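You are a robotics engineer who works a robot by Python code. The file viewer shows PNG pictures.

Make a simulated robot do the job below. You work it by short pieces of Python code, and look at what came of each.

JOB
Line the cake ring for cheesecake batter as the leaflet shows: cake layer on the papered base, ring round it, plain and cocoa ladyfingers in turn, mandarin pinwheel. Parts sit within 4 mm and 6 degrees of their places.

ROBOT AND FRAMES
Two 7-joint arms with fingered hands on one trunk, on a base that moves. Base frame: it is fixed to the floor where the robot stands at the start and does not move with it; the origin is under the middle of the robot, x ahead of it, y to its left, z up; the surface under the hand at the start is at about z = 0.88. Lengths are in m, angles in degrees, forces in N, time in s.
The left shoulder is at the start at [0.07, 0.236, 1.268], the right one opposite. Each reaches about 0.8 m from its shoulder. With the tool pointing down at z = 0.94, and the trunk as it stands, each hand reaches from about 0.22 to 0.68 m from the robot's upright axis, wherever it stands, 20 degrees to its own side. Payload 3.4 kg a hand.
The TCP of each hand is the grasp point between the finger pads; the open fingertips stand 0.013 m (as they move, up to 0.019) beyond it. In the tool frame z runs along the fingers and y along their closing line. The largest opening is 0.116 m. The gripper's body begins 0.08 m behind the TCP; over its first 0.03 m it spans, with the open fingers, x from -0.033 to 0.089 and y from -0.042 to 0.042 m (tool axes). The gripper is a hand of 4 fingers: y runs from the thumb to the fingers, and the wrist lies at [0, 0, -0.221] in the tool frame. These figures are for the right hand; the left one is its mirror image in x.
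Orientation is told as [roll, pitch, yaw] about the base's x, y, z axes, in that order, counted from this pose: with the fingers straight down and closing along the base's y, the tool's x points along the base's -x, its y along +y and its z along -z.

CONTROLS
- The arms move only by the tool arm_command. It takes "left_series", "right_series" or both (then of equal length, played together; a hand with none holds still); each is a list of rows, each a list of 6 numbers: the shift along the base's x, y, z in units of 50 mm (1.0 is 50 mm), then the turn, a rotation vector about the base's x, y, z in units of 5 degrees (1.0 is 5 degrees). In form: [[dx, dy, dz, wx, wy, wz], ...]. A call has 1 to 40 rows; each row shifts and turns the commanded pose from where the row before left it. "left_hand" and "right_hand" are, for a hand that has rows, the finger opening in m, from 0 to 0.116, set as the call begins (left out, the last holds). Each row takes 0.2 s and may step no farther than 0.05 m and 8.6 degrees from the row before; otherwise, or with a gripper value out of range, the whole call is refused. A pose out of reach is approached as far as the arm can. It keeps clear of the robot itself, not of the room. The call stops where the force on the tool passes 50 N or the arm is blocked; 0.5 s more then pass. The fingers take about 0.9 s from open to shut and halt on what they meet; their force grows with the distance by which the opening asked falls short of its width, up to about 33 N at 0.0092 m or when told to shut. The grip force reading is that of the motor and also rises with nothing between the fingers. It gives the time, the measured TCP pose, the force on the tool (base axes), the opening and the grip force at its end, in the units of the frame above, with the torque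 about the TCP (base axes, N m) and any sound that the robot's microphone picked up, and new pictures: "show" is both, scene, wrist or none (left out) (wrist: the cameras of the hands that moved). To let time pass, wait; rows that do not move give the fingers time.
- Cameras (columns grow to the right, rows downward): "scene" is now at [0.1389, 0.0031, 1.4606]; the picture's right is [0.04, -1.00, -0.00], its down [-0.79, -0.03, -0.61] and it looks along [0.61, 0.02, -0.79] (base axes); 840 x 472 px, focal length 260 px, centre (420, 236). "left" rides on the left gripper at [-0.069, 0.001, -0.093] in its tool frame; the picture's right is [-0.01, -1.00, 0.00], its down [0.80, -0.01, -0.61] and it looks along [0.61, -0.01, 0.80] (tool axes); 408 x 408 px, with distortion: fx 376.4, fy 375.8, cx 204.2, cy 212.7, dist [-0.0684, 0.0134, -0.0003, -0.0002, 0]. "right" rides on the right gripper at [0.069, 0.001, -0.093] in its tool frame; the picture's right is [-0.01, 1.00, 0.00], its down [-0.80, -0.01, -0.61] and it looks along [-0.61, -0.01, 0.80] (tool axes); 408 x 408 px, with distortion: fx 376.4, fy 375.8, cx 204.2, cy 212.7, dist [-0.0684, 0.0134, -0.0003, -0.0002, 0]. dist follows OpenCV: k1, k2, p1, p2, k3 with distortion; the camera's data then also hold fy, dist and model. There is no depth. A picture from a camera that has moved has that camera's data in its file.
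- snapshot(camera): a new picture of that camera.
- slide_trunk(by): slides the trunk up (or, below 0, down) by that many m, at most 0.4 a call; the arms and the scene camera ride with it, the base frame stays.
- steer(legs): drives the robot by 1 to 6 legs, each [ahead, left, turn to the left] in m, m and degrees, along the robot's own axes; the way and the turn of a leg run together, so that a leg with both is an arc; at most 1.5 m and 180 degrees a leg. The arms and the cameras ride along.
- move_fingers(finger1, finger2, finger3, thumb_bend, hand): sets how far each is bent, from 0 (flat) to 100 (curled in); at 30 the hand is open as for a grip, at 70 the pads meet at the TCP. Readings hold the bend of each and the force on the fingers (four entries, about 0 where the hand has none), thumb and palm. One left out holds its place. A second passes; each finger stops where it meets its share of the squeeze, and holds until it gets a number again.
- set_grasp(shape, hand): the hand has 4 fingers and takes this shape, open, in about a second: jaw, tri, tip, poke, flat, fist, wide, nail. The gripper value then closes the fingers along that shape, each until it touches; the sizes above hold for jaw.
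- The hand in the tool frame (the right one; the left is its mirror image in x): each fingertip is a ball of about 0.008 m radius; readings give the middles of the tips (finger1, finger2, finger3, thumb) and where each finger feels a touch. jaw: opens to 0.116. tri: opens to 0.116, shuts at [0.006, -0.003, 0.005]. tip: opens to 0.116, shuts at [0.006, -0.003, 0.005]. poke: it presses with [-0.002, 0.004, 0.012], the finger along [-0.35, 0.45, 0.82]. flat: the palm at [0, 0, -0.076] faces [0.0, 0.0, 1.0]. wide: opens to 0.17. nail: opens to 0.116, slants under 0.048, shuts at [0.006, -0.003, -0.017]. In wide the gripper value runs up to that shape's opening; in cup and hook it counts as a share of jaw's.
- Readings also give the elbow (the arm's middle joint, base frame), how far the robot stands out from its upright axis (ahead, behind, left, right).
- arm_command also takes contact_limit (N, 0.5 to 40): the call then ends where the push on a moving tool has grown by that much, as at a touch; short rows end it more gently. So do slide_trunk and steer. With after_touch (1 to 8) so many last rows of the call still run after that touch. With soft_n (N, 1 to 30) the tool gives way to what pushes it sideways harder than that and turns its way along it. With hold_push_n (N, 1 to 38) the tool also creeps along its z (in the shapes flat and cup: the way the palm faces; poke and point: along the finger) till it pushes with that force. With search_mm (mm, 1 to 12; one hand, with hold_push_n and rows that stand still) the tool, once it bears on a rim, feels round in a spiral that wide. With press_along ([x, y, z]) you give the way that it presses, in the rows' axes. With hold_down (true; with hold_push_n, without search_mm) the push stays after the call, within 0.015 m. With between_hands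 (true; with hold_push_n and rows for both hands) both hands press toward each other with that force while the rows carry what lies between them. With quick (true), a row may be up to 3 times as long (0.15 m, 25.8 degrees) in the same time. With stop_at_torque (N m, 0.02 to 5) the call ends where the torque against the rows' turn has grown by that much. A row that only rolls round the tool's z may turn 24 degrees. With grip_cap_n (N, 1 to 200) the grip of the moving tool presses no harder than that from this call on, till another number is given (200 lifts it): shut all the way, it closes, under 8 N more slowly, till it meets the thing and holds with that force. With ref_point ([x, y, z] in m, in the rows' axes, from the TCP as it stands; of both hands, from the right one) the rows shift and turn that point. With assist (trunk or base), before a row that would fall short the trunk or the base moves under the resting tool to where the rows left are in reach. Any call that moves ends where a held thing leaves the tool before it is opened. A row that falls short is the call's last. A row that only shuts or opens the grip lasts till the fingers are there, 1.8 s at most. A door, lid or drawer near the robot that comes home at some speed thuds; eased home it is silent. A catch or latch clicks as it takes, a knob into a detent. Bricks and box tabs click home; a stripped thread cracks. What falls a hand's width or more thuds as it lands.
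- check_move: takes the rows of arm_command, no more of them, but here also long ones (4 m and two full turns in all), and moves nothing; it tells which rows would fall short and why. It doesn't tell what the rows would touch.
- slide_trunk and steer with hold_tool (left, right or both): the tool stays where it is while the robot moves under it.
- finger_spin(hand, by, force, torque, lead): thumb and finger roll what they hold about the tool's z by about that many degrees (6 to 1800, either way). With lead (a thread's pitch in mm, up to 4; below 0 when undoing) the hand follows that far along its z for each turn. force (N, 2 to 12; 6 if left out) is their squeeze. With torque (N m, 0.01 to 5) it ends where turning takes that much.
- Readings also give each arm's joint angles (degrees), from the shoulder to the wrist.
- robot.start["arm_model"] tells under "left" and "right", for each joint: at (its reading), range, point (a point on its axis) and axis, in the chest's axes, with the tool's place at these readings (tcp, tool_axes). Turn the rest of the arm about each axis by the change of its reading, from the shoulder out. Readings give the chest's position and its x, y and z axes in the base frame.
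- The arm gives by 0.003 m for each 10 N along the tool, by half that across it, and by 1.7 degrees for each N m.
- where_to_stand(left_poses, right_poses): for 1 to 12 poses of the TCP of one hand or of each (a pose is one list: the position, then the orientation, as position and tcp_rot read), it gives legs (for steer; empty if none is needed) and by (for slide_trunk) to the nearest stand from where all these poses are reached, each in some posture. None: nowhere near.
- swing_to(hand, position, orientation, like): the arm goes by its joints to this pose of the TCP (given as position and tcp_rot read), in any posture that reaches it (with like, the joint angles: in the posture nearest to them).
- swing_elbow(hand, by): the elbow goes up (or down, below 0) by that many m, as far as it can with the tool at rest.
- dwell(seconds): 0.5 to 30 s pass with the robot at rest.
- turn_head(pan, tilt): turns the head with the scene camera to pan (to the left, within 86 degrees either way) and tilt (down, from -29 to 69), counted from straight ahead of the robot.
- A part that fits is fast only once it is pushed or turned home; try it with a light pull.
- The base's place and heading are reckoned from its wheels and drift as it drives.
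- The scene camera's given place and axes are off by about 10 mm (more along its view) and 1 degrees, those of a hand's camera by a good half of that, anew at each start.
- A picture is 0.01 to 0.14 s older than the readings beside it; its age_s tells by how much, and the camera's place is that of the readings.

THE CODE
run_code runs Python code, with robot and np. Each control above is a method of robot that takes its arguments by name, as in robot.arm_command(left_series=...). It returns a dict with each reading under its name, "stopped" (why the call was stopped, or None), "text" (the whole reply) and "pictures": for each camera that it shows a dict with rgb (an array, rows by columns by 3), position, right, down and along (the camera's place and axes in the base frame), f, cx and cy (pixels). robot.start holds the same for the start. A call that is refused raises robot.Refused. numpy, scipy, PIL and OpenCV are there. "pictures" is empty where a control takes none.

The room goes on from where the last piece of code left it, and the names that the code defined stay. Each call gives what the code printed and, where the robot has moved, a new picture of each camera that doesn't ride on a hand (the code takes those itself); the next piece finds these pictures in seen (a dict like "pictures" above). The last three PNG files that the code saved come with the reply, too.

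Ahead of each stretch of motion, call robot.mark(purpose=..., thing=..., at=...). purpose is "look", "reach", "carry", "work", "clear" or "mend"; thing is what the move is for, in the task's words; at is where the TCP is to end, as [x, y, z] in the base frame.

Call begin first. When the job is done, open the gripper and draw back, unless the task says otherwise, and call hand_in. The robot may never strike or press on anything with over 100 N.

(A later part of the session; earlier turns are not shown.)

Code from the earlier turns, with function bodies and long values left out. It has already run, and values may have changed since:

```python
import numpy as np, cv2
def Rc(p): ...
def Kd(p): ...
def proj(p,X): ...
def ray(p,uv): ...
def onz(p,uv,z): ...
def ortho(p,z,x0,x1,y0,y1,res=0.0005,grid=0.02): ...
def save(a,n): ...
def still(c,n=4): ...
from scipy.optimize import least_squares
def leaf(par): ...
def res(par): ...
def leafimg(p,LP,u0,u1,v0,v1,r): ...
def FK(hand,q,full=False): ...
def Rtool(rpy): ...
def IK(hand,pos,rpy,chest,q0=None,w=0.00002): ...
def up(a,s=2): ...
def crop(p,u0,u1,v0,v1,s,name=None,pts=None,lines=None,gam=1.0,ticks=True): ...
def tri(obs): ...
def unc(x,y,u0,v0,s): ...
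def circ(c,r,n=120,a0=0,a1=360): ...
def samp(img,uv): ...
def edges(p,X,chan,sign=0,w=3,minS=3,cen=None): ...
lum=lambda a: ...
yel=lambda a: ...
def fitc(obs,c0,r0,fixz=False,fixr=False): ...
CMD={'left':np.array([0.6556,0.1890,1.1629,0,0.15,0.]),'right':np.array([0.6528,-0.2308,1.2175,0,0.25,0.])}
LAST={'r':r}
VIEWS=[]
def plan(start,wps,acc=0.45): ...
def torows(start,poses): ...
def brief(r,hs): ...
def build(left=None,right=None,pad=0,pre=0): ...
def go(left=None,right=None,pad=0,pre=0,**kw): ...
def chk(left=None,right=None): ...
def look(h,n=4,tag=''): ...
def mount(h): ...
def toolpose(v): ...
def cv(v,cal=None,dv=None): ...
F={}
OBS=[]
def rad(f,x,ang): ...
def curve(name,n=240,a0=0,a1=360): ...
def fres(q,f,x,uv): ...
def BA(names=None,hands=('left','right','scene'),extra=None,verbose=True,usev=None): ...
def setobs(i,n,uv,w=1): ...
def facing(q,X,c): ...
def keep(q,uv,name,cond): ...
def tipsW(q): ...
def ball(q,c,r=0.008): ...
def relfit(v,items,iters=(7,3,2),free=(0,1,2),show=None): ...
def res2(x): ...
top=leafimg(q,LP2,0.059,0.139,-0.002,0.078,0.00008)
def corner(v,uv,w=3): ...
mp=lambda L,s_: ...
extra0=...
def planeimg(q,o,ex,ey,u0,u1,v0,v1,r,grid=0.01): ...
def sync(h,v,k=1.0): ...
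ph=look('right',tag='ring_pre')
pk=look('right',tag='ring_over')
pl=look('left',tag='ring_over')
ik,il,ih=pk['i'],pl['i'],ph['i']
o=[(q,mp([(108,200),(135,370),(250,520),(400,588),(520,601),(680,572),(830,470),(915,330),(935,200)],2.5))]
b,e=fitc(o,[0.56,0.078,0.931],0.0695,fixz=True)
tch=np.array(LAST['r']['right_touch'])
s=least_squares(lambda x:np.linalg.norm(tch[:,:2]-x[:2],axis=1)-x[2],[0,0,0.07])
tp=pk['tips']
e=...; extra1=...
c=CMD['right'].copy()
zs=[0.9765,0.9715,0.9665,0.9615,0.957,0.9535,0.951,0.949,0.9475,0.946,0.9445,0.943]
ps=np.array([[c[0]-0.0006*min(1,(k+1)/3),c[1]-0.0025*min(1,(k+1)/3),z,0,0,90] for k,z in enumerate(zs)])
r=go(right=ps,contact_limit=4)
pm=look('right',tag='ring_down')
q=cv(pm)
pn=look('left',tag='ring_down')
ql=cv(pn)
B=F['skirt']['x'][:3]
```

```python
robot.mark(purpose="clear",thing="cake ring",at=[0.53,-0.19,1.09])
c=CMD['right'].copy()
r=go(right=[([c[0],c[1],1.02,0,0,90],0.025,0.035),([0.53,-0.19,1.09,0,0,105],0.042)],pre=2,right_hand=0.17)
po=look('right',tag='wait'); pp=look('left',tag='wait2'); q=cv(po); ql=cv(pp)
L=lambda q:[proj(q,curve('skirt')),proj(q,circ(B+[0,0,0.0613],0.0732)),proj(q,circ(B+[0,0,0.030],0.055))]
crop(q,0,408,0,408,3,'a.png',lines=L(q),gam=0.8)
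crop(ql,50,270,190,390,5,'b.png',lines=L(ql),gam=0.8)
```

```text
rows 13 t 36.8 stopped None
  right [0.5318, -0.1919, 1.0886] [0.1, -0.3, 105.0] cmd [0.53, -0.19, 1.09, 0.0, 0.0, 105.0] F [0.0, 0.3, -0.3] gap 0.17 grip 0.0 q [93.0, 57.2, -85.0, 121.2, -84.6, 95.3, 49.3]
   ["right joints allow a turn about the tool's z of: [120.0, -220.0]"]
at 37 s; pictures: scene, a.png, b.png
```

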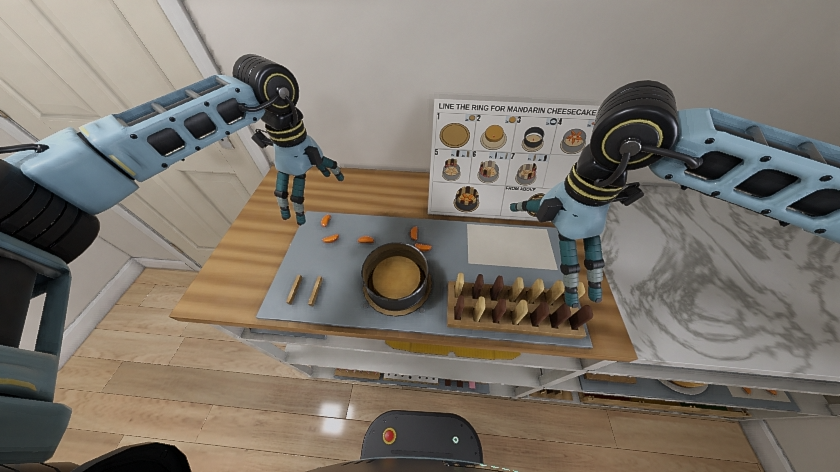

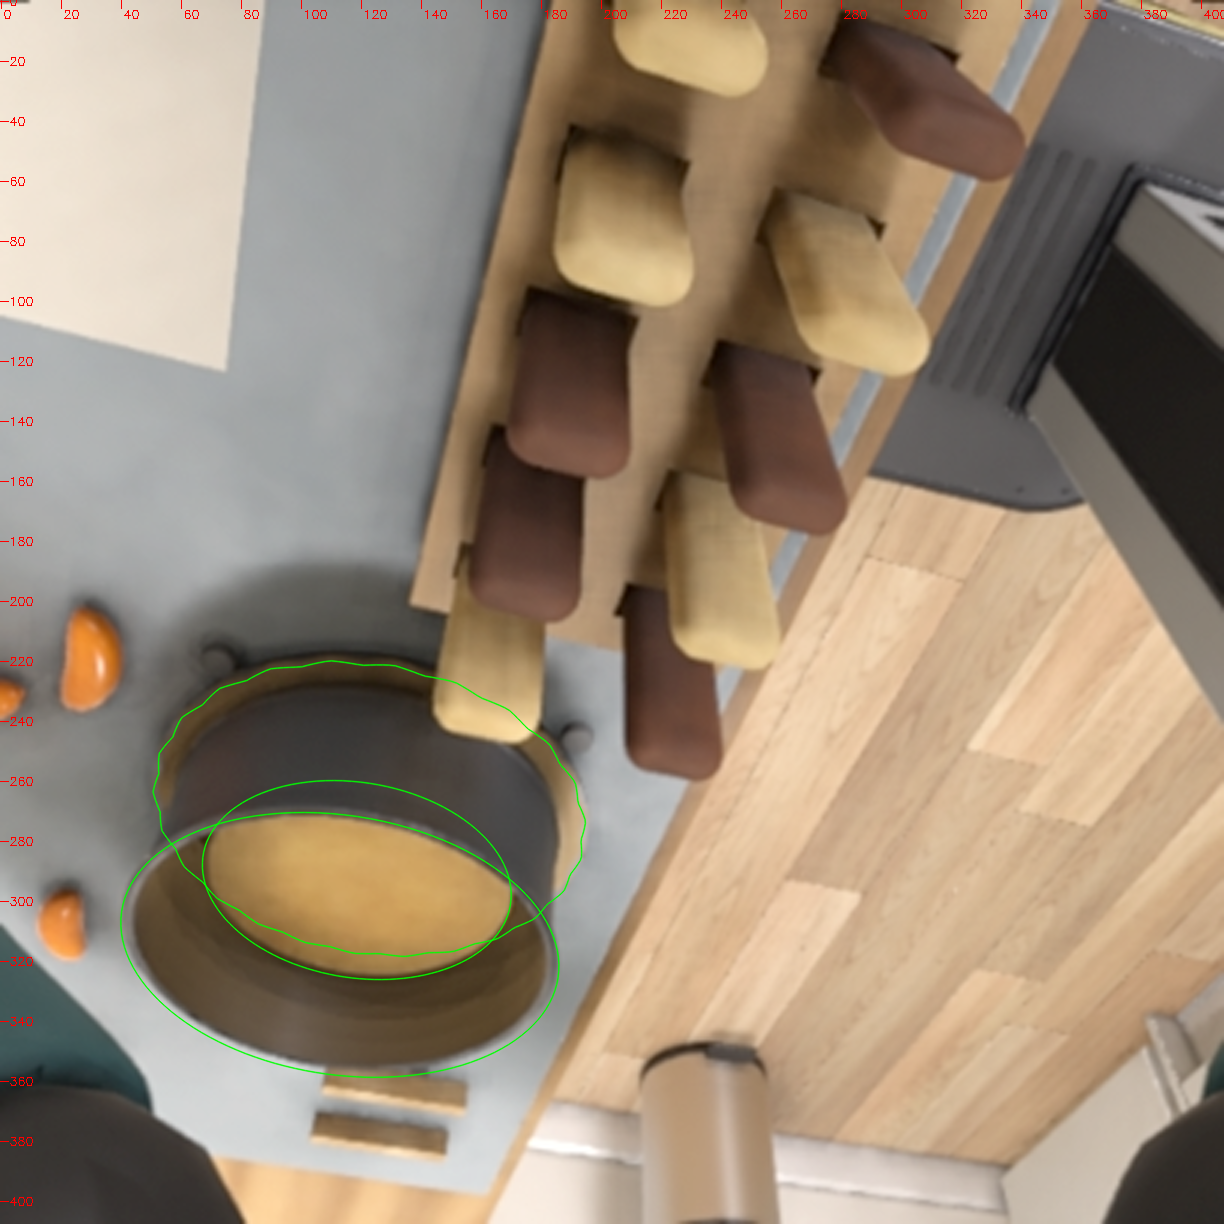

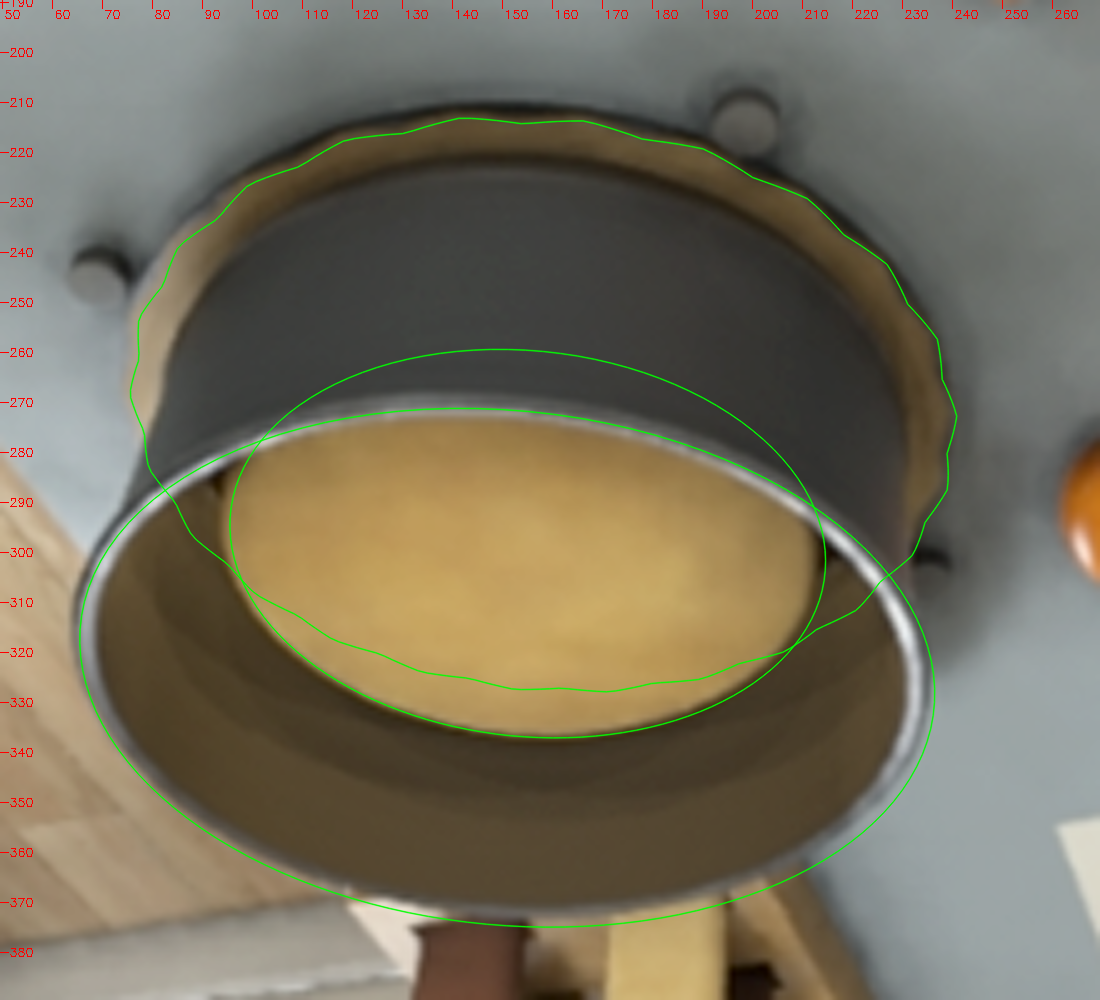

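```python
from scipy import ndimage as ndi
def orange(a):
    a=a.astype(float); return (a[...,0]-a[...,1])/(a[...,0]+a[...,1]+1)
def blobs(m,minA):
    lab,n=ndi.label(m); out=[]
    for k in range(1,n+1):
        mk=ndi.binary_fill_holes(lab==k); yy,xx=np.nonzero(mk)
        if len(xx)>minA: out.append((xx,yy))
    return out
def pose2(X,sub=None):
    c=X.mean(0); C=np.cov((X-c).T)
    if sub is not None: C=C-sub
    w,V=np.linalg.eigh(C); a=V[:,1]; b=np.array([-a[1],a[0]]); u=(X-c)@a; v=(X-c)@b
    bend=np.mean(u*u*v)/np.mean(u*u)**1.5   # the tips lie on the side away from the round back
    if bend>0: a=-a
    return c,np.degrees(np.arctan2(a[1],a[0])),4*np.sqrt(w[::-1]),abs(bend)
for nm,(img) in {'near':top}.items():
    o=orange(img); m=(o>0.245)&(img[...,0]>105)
    # cake disc and outer edge
    g=lum(img.astype(float)); yy,xx=np.nonzero(ndi.binary_fill_holes(g<135)&(np.hypot(*(np.mgrid[:g.shape[0],:g.shape[1]]-np.array([515,497])[:,None,None]))<435))
    c0=np.array([xx.mean(),yy.mean()]); print('outer',c0,2*xx.std(),2*yy.std(),np.corrcoef(xx,yy)[0,1])
    an=np.radians(np.arange(0,360,2)); rs=np.arange(255,300,0.5)
    pr=samp(g,c0+rs[None,:,None]*np.c_[np.cos(an),np.sin(an)][:,None]); print('cake line',rs[np.argmin(pr.mean(0))],'half',rs[np.argmin(np.gradient(pr.mean(0)))])
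    res_=[]
    for xx,yy in blobs(m,6000):
        X=np.c_[xx-c0[0],c0[1]-yy]; c,h,sz,bd=pose2(X); ph_=np.degrees(np.arctan2(c[1],c[0])); res_.append((np.hypot(*c),(ph_+36)%72-36,(h-ph_+180)%360-180,(h+36)%72-36))
        print(np.round(c,1),'r',round(np.hypot(*c),1),'phi',round(ph_,1),'head',round(h,1),np.round(sz),round(bd,3))
    print(np.mean(res_,0))
    for xx,yy in blobs((g>140)&(np.hypot(*(np.mgrid[:g.shape[0],:g.shape[1]]-c0[::-1][:,None,None]))<355),2000):
        X=np.c_[xx-c0[0],c0[1]-yy]; c,h,sz,bd=pose2(X); print('plain',round(np.hypot(*c),1),round(np.degrees(np.arctan2(c[1],c[0])),1),np.round(sz*0.866))
    a=img.copy(); a[m^ndi.binary_erosion(m,iterations=2)]=[0,255,0]; save(a,'a.png')
io,ip=po['i'],pp['i']
F['R']={'type':'c','x':np.r_[B[:2],0.9545,0.0731]}; F['C']={'type':'c','x':np.r_[B[:2],0.924,0.055]}
setobs(io,'padNL',corner(po,unc(228,371,0,0,3)),0.6); setobs(io,'pFR',unc(218,664,0,0,3),0.3); setobs(io,'pNR',unc(577,742,0,0,3),0.4)
for it in range(2):
  for v in(po,pp):
    q=cv(v); i=v['i']
    e=edges(q,curve('skirt',400),yel,-1,3,4,F['skirt']['x'][:3]); setobs(i,'skirt',e[(e[:,1]<272)] if v is pp else e[((e[:,1]<268)&(e[:,0]<135))|((e[:,0]>182)&(e[:,1]<295))])
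    e=edges(q,curve('C'),yel,-1,3,8,F['C']['x'][:3]); setobs(i,'C',keep(q,e,'C',lambda f:f<-0.1))
    e=edges(q,curve('R'),lum,1,2,8,F['R']['x'][:3]); e=keep(q,e,'R',lambda f:f<-0.02); setobs(i,'R',e)
  def extra2(f,qs,cal): return np.r_[extra1(f,qs,cal),(f['C'][3]-f['cake'][3])/0.0002,(f['R'][3]-f['rtop'][3])/0.0002]
  OBS[:]=[o for o in OBS if not(o[0]==il and o[1]=='rtop2')]
  BA(extra=extra2,verbose=it==1)
q=cv(po); ql=cv(pp)
L=lambda q:[proj(q,curve(k)) for k in['skirt','R','C']]
crop(q,20,210,200,380,5,'b.png',lines=L(q),gam=0.8)
crop(ql,50,270,190,390,5,'c.png',lines=L(ql),gam=0.8)
```

```text
outer [496.90018817 516.56332236] 419.0609090335961 419.82296654520707 -0.007199969631421915
cake line 289.5 half 277.5
[ 52.3 148.8] r 157.7 phi 70.6 head 87.3 [225. 103.] 0.113
[-125.7   96.3] r 158.4 phi 142.6 head 159.5 [226. 102.] 0.107
[159.7  -2.9] r 159.7 phi -1.0 head 15.3 [225. 104.] 0.103
[-128.6  -91.5] r 157.8 phi -144.6 head -128.3 [225. 102.] 0.108
[  46.1 -151.7] r 158.5 phi -73.1 head -56.6 [226. 103.] 0.111
[158.42287735  -1.09295558  16.5351754   15.44221982]
plain 318.7 89.5 [111.  32.]
plain 317.1 141.3 [119.  29.]
plain 319.6 37.9 [122.  23.]
plain 320.5 -12.6 [119.  26.]
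plain 318.6 -167.0 [120.  26.]
plain 320.6 -63.4 [114.  28.]
plain 319.0 -115.2 [116.  22.]
cal left [-1.81 -1.02  2.44] [ 0.2  -0.13 -0.08] sd [0.38 0.75 0.86] [0.06 0.06 0.08]
cal right [-3.92  5.2  -1.65] [-0.79 -0.01 -0.05] sd [0.46 0.72 0.83] [0.08 0.08 0.08]
C [0.5598 0.0775 0.9245 0.0546] sd [0.32 0.35 1.06 0.16]
R [0.5608 0.0782 0.9544 0.0735] sd [0.32 0.39 1.04 0.14]
cake [0.5289 0.2881 0.9312 0.055 ] sd [0.32 0.31 1.07 0.11]
cake2 [0.5269 0.2878 0.9312 0.055 ] sd [0.34 0.37 1.08 0.2 ]
cake3 [0.5596 0.0767 0.9235 0.0549] sd [0.57 0.86 1.18 0.15]
disc [0.5603 0.0772 0.8981 0.0674] sd [0.29 0.26 1.08 0.19]
matFR [ 0.7516 -0.3507  0.8905] sd [1.34 1.07 2.44]
pFL [0.6253 0.138  0.8951] sd [0.32 0.37 1.11]
pFR [0.621  0.0118 0.8948] sd [0.43 0.54 1.14]
pNL [0.4997 0.1427 0.8945] sd [0.34 0.33 1.09]
pNR [0.4946 0.0164 0.8937] sd [0.44 0.55 1.15]
padFL [ 0.7529 -0.1011  0.8902] sd [0.61 0.64 1.16]
padFR [ 0.7451 -0.3212  0.8902] sd [0.66 0.59 1.18]
padNL [ 0.6237 -0.0958  0.8902] sd [0.39 0.42 1.14]
rbot [ 0.6676 -0.1806  0.8929  0.069 ] sd [0.38 0.35 1.12 0.22]
rbot2 [0.5608 0.0795 0.9283 0.0697] sd [0.28 0.29 1.08 0.26]
rtop [ 0.6677 -0.1805  0.9526  0.0732] sd [0.37 0.33 1.01 0.14]
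rtop2 [0.5607 0.0794 0.9896 0.0732] sd [0.29 0.49 0.98 0.17]
skirt [5.603e-01 7.720e-02 8.938e-01 8.050e-02 8.000e-04 2.700e-02] sd [0.28 0.24 1.03 0.09]
 v 0 left start [0.31 0.31 0.1 ] [ 0.08 -0.03 -0.09] {'pNL': 0.16, 'pNR': 0.4, 'cake': 0.19, 'skirt': 0.1}
 v 1 right start [-0.04 -1.15  0.48] [ 0.06  0.09 -0.22] {'padNL': 0.05, 'padFR': 0.17, 'matFR': 0.18, 'rtop': 0.39, 'rbot': 0.74}
 v 2 left drive [0.14 0.03 0.18] [ 0.04 -0.    0.04] {'pNL': 0.34, 'pNR': 0.09, 'pFL': 0.16, 'pFR': 0.4, 'cake': 0.17, 'skirt': 0.13, 'disc': 0.51}
 v 3 right drive [-0.34  0.09  0.14] [-0.    0.04  0.01] {'padFL': 0.1, 'padFR': 0.24, 'matFR': 0.19, 'rtop': 0.32, 'rbot': 0.54}
 v 4 left cake_in1 [ 0.35 -0.25 -0.09] [-0.05 -0.02 -0.  ] {'pNL': 0.33, 'pNR': 0.11, 'pFL': 0.21, 'pFR': 0.41, 'cake': 0.25, 'skirt': 0.13, 'disc': 0.13}
 v 5 left cake_in2 [-0.1  -0.22 -0.42] [ 0.03  0.   -0.  ] {'pNL': 0.05, 'pNR': 0.18, 'pFL': 0.28, 'pFR': 0.03, 'cake': 0.17, 'skirt': 0.15, 'disc': 0.64}
 v 6 left cake_grip [-0.13  0.09 -0.11] [ 0.02 -0.   -0.01] {'cake2': 0.17, 'skirt': 0.13}
 v 9 left wait [-0.08  0.22  0.26] [-0.    0.02 -0.01] {'skirt': 0.17, 'cake3': 0.14, 'padNL': 0.63, 'padFL': 0.15}
 v 10 right ring_in [0.09 0.63 0.27] [0.08 0.01 0.01] {'padNL': 0.27, 'padFR': 0.12, 'matFR': 0.26, 'rtop': 0.34, 'rbot': 0.25}
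 v 12 right ring_pre [ 0.15 -0.49 -0.38] [-0.03  0.   -0.  ] {'rtop': 0.15, 'rbot': 0.3}
 v 16 right ring_over [ 0.15  0.01 -0.43] [ 0.01 -0.03 -0.01] {'pFL': 0.43, 'pNL': 0.16, 'skirt': 0.17, 'rbot2': 0.2, 'rtop2': 0.35}
 v 17 left ring_over [-0.47  0.48 -0.02] [ 0.03  0.01 -0.07] {'skirt': 0.23, 'rbot2': 0.21}
 v 20 right wait [-0.02  0.1   0.4 ] [ 0.06 -0.   -0.  ] {'padNL': 0.5, 'pFR': 0.57, 'pNR': 0.64, 'skirt': 0.19, 'C': 0.2, 'R': 0.46}
 v 21 left wait2 [ 0.27 -0.67  0.18] [-0.05 -0.01  0.06] {'skirt': 0.17, 'C': 0.14, 'R': 0.47}
at 37 s; pictures: a.png, b.png, c.png
```

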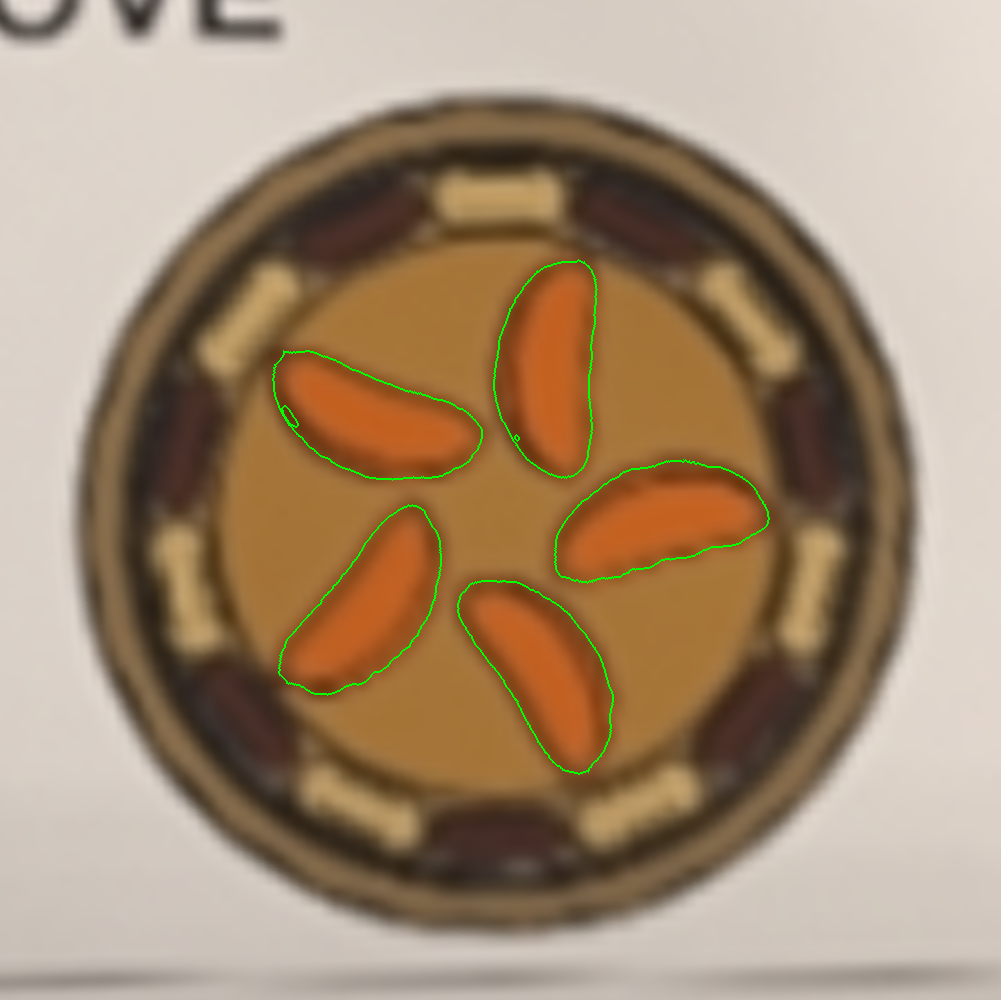

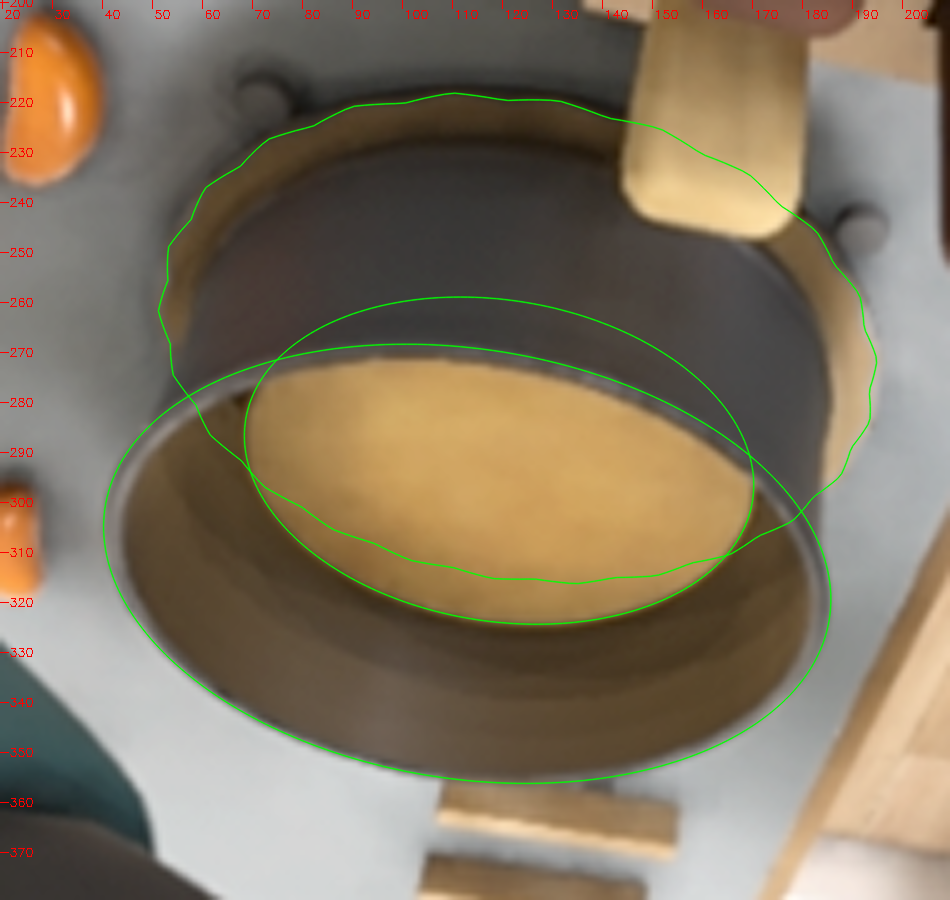

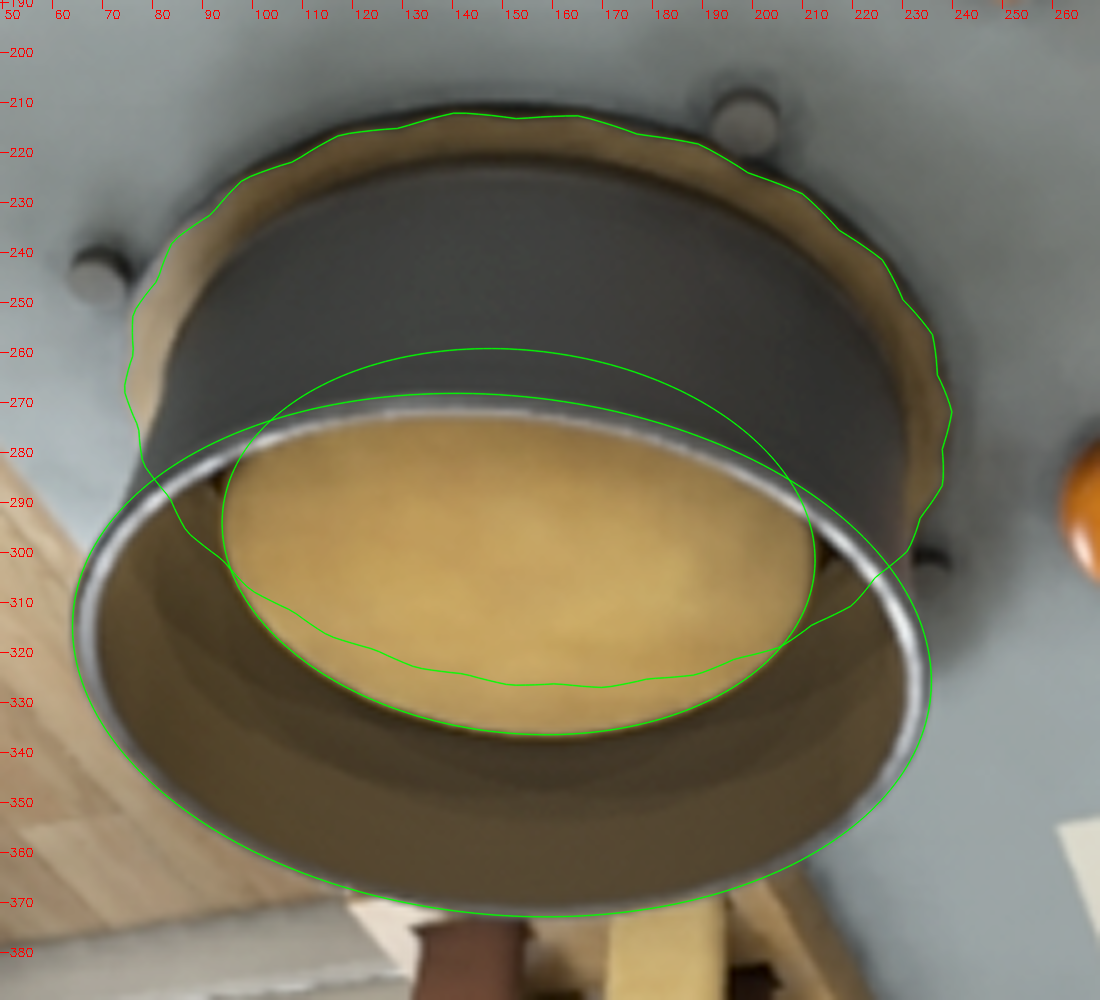

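```python
def sil(q,z,thr=0.40,S=4,minA=100,near=None,rad_=0.03):
    a=cv2.resize(q['rgb'],None,fx=S,fy=S,interpolation=cv2.INTER_CUBIC).astype(float)
    s=(a[...,0]-a[...,2])/(a[...,0]+a[...,2]+1); m=(s>thr*0.6)&(a[...,0]-a[...,2]>62)&(orange(a)>0.09)
    out=[]
    for xx,yy in blobs(m,minA*S*S):
        if xx.min()<2 or yy.min()<2 or xx.max()>a.shape[1]-3 or yy.max()>a.shape[0]-3: continue
        uv=(np.c_[xx,yy]+0.5)/S-0.5
        c=onz(q,uv.mean(0),z)[0]
        if near is not None and np.linalg.norm(c[:2]-near[:2])>rad_: continue
        # resample on an even grid in the plane
        g=np.stack(np.meshgrid(np.arange(-0.035,0.035,0.0002),np.arange(-0.035,0.035,0.0002)),-1).reshape(-1,2)+c[:2]
        u=np.round((proj(q,np.c_[g,np.full(len(g),z)])+0.5)*S-0.5).astype(int); M=np.zeros(m.shape,bool); M[yy,xx]=True
        ok=(u[:,0]>=0)&(u[:,1]>=0)&(u[:,0]<M.shape[1])&(u[:,1]<M.shape[0]); ins=np.zeros(len(g),bool); ins[ok]=M[u[ok,1],u[ok,0]]
        out.append((g[ins],uv))
    return out
M0={'A':np.array([0.745,0.30]),'B':np.array([0.685,0.268]),'C':np.array([0.685,0.17]),'D':np.array([0.715,0.04]),'E':np.array([0.665,0.015])}
tiles=[]
for n,c in M0.items():
    ob=[]
    for v in VIEWS:
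        if v['hand']=='scene' or v['i'] in(17,19,9) : continue
        q=cv(v)
        for X,uv in sil(q,0.897,near=c,rad_=0.02):
            d=np.r_[X.mean(0),0.897]-q['position']; t=d[:2]/d[2]
            cc,h,sz,bd=pose2(X,np.outer(t,t)*0.0035**2)
            if sz[0]<0.035 or sz[0]>0.06: continue
            print(n,v['i'],np.round(cc,4),round(h,1),np.round(sz*1000,1),round(bd,3),'view',round(np.degrees(np.arctan(np.linalg.norm(t)))))
            ob.append((q,proj(q,np.r_[cc,0.897])))
            u=uv.mean(0).astype(int); pad_=dict(q); pad_['rgb']=np.pad(q['rgb'],((45,45),(45,45),(0,0)))
            tl=crop(pad_,u[0],u[0]+90,u[1],u[1]+90,4,ticks=False); cv2.putText(tl,'%s %d'%(n,v['i']),(5,20),0,0.7,(255,255,255),2); tiles.append(tl)
    if len(ob)>1: print('  tri',tri(ob))
while len(tiles)%4: tiles.append(np.zeros_like(tiles[0]))
save(np.vstack([np.hstack(tiles[i:i+4]) for i in range(0,len(tiles),4)]),'a.png')
```

```text
B 16 [0.6781 0.266 ] 119.1 [43.5 18.6] 0.121 view 57
B 21 [0.6783 0.2665] 116.7 [44.8 19.4] 0.114 view 13
  tri (array([0.67829983, 0.26646561, 0.89667116]), [array([-0., -0.]), array([-0., -0.])])
C 4 [0.6797 0.1721] -88.8 [45.3 19.4] 0.105 view 27
Traceback (most recent call last):
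  File "code34", line 24, in <module>
    for X,uv in sil(q,0.897,near=c,rad_=0.02):
                ~~~^^^^^^^^^^^^^^^^^^^^^^^^^^
  File "code34", line 6, in sil
    for xx,yy in blobs(m,minA*S*S):
                 ~~~~~^^^^^^^^^^^^
  File "code33", line 8, in blobs
    mk=ndi.binary_fill_holes(lab==k); yy,xx=np.nonzero(mk)
<run_path>.BrokenOff: this piece has run for an hour
at 37 s; pictures: none, as the robot has not moved
```

```python
import time
def sil1(q,c,z,res=0.0002,R=0.032):
    """silhouette of the orange thing nearest to c, on the plane z"""
    g=np.arange(-R,R,res); G=np.stack(np.meshgrid(g+c[0],g+c[1],indexing='ij'),-1)
    X=np.concatenate([G,np.full(G.shape[:2]+(1,),z)],-1)
    if (np.r_[c[:2],z]-q['position'])@q['along']<0.04: return None
    uv=proj(q,X).astype(np.float32); H,W=q['rgb'].shape[:2]
    cu=uv[len(g)//2,len(g)//2]
    if not(0<cu[0]<W and 0<cu[1]<H): return None
    a=cv2.remap(q['rgb'],uv[...,0],uv[...,1],cv2.INTER_CUBIC).astype(float)
    m=((a[...,0]-a[...,2])>70)&(orange(a)>SILT[0])
    n,lab,st,ce=cv2.connectedComponentsWithStats(m.astype(np.uint8))
    ks=[k for k in range(1,n) if st[k,4]*res*res>0.0002]
    if not ks: return None
    k=min(ks,key=lambda k:np.hypot(*(ce[k]-len(g)/2)))
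    cs,_=cv2.findContours((lab==k).astype(np.uint8),cv2.RETR_EXTERNAL,cv2.CHAIN_APPROX_NONE)
    mk=cv2.drawContours(np.zeros(m.shape,np.uint8),cs,-1,1,-1)>0
    u=uv[mk]; cut=u[:,0].min()<1.5 or u[:,1].min()<1.5 or u[:,0].max()>W-2.5 or u[:,1].max()>H-2.5
    im=a.astype(np.uint8); cv2.drawContours(im,cs,-1,(0,255,0),1)
    return G[mk],cut,im[::-1,::-1].copy()
SILT=[0.09]
def mand(q,c,z):
    o=sil1(q,c,z)
    if o is None: return None
    X,cut,im=o; d=np.r_[X.mean(0),z]-q['position']; t=d[:2]/d[2]
    cc,h,sz,bd=pose2(X,np.outer(t,t)*0.0035**2)
    return dict(c=cc,h=h,sz=sz,bd=bd,cut=cut,im=im,view=np.degrees(np.arctan(np.linalg.norm(t))))
t0=time.time(); tiles=[]
for n,c in M0.items():
    ob=[]
    for i in [2,4,5,16,20,21]:
        q=cv(VIEWS[i]); m=mand(q,c,0.897)
        if m is None or m['cut']: continue
        print(n,i,np.round(m['c'],4),round(m['h'],1),np.round(m['sz']*1000,1),round(m['bd'],3),'view',round(m['view']))
        ob.append((q,proj(q,np.r_[m['c'],0.897]))); cv2.putText(m['im'],'%s %d'%(n,i),(5,20),0,0.7,(255,255,255),2); tiles.append(m['im'])
    if len(ob)>1: print('  tri',tri(ob))
while len(tiles)%4: tiles.append(np.zeros_like(tiles[0]))
save(np.vstack([np.hstack(tiles[i:i+4]) for i in range(0,len(tiles),4)]),'a.png'); print(time.time()-t0)
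```

```text
B 16 [0.6782 0.2667] 119.0 [43.6 18.5] 0.122 view 57
B 21 [0.6783 0.2666] 116.7 [44.6 19.2] 0.114 view 13
  tri (array([0.67825426, 0.26660069, 0.89705469]), [array([-0.06, -0.01]), array([-0.08, -0.01])])
C 4 [0.6797 0.1721] -88.9 [45.2 19.2] 0.105 view 27
C 20 [0.6796 0.1745] -89.4 [43.6 18.8] 0.075 view 57
C 21 [0.6794 0.1726] -88.4 [45.1 18.9] 0.103 view 30
  tri (array([0.67936266, 0.17290832, 0.89803301]), [array([-0.41, -0.31]), array([-0.15, -0.04]), array([0.02, 0.39])])
D 21 [0.7085 0.0461] 0.4 [43.6 15.8] 0.099 view 47
E 5 [0.6627 0.0218] 80.5 [45.8 17.5] 0.092 view 62
E 20 [0.6624 0.0204] 82.7 [45.6 18.9] 0.085 view 46
E 21 [0.6624 0.0201] 83.1 [44.  17.8] 0.077 view 50
  tri (array([0.66267405, 0.02070683, 0.89684333]), [array([-0.37,  0.47]), array([-0.18,  0.05]), array([ 0.1 , -0.52])])
0.9809246063232422
at 37 s; pictures: a.png
```

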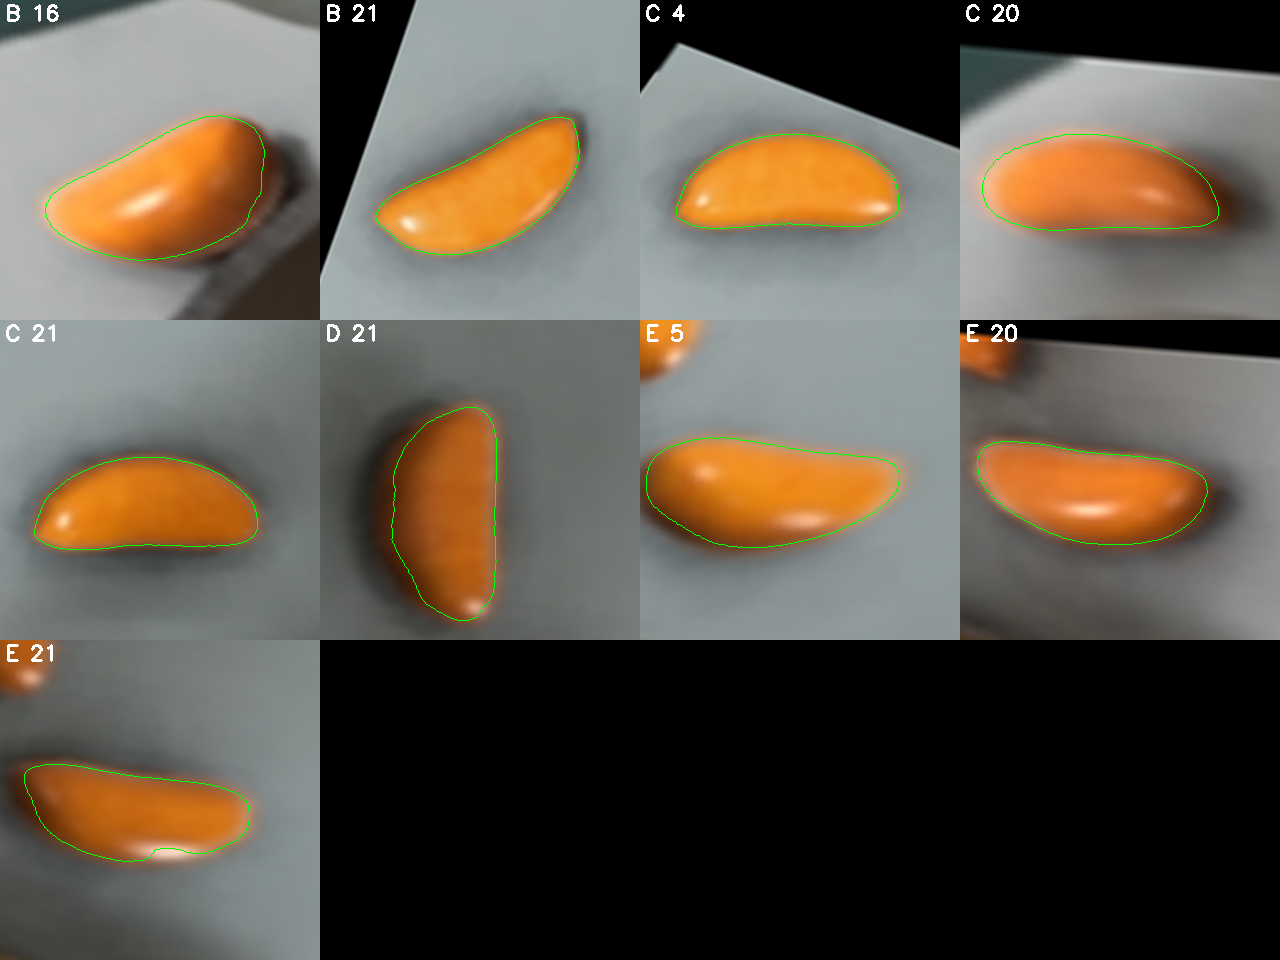

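```python
robot.mark(purpose="reach",thing="mandarin",at=[0.678,0.267,0.905])
r=robot.set_grasp(shape='tip',hand='left'); LAST['r']=r
for k in['fingertips','bend','finger_gap','position','tcp_rot']: print(k,r.get('left_'+k))
v=look('left',tag='tip_open'); q=cv(v)
crop(q,0,408,0,408,2.5,'a.png',lines=[ball(q,c) for c in tipsW(q)])
crop(look('scene'),240,370,110,240,8,'b.png')
```

```text
fingertips [[-0.0187, 0.0668, 0.0034], [0.0191, 0.0656, 0.0043], [0.0187, -0.0657, 0.0042], [-0.0189, -0.0659, 0.0044]]
bend [29.0, 30.0, 30.0, 30.0]
finger_gap 0.1153
position [0.6744, 0.2566, 1.06]
tcp_rot [0.1, 0.0, 70.2]
at 38 s; pictures: scene, a.png, b.png
```

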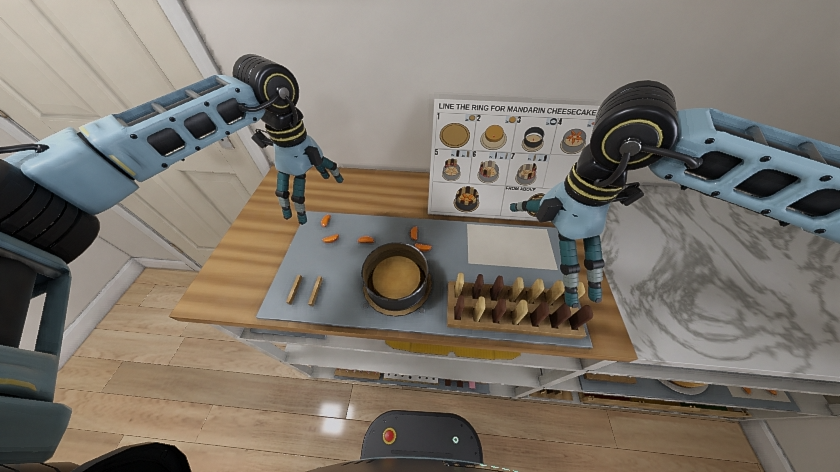

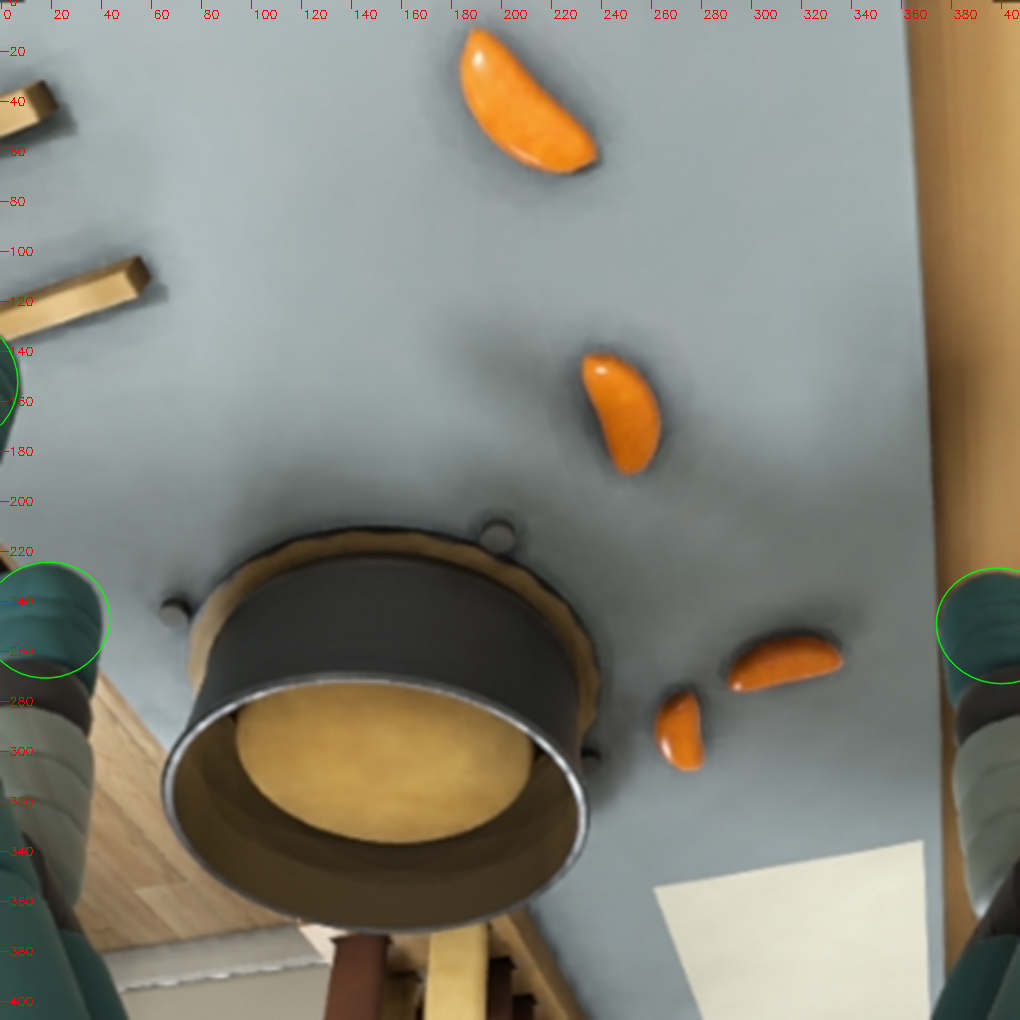

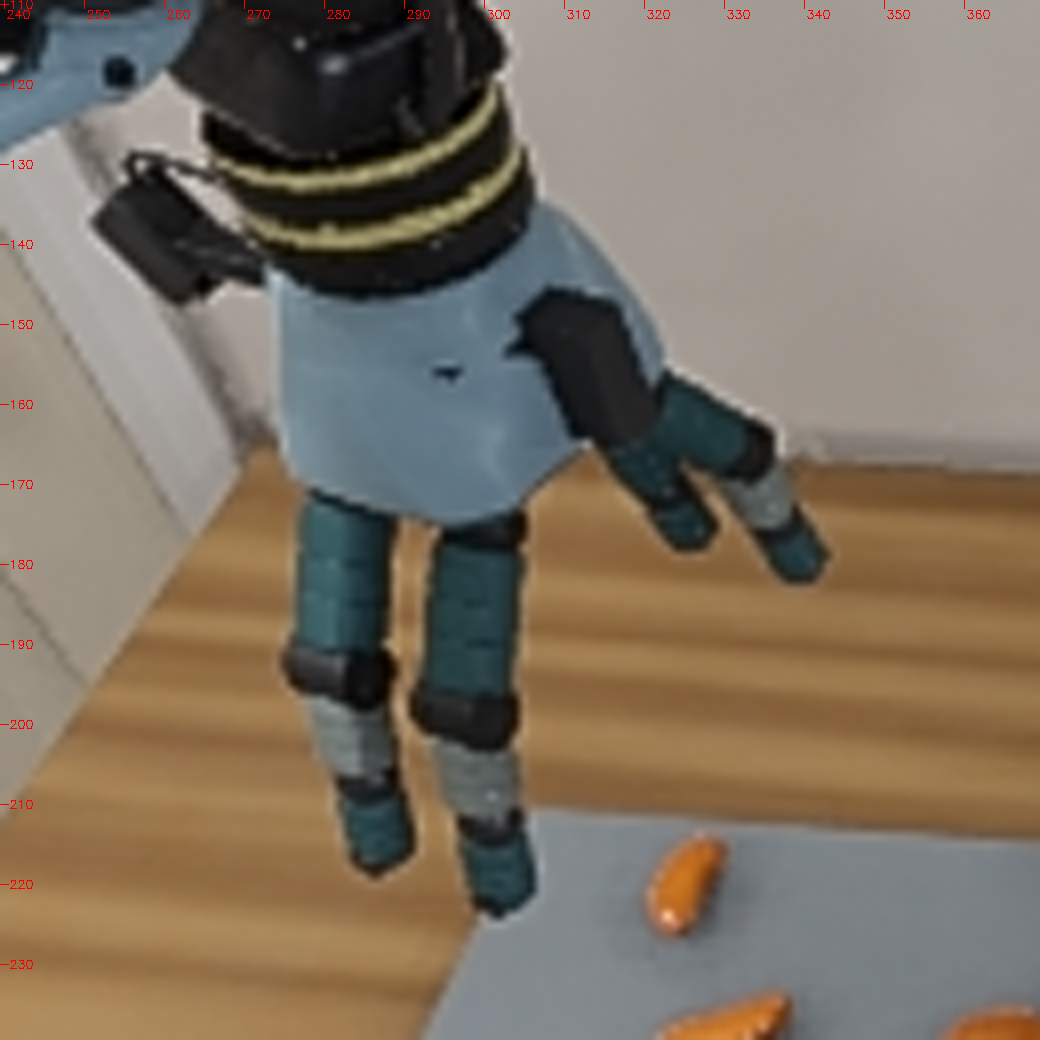

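```python
sync('left',v,0.6)
def tcp_for(pt,yaw,off,rp=(0,0)):
    """pose that puts the tool point off at pt"""
    return np.r_[np.asarray(pt)-Rtool([rp[0],rp[1],yaw])@np.asarray(off),rp[0],rp[1],yaw]
OFFL=np.array([-0.006,-0.003,0.005])
r=go(left=[(tcp_for([0.6783,0.2666,0.935],116.7,OFFL),0.04)],left_hand=0.030)
for k in['fingertips','bend','finger_gap']: print(k,r.get('left_'+k))
v=look('left',tag='B_pre'); q=cv(v)
crop(q,0,408,0,408,2.5,'a.png',lines=[ball(q,c) for c in tipsW(q)])
crop(look('scene'),260,390,150,280,8,'b.png')
m=mand(q,M0['B'],0.897); print({k:m[k] for k in m if k!='im'})
```

```text
sync left [-0.6  1.  -0. ] [ 0.01 -0.06 -0.  ]
rows 8 t 40.2 stopped None
  left [0.6783, 0.2598, 0.9403] [-0.1, 0.0, 116.8] cmd [0.6783, 0.2599, 0.94, 0.0, 0.0, 116.7] F [-0.1, 0.3, 0.2] gap 0.0298 grip 0.0 q [76.3, 43.7, -88.1, 77.4, -98.2, 80.2, 61.0]
   ["left joints allow a turn about the tool's z of: [230.0, -110.0]"]
fingertips [[-0.0185, 0.0224, 0.0052], [0.0189, 0.0227, 0.0047], [0.0191, -0.023, 0.0056], [-0.0179, -0.0228, 0.0038]]
bend [59.0, 60.0, 60.0, 60.0]
finger_gap 0.0298
{'c': array([0.67966122, 0.26591459]), 'h': np.float64(116.34582870543483), 'sz': array([0.04495295, 0.01882544]), 'bd': np.float64(0.10770264860664422), 'cut': np.False_, 'view': np.float64(25.412856920698893)}
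at 40 s; pictures: scene, a.png, b.png
```

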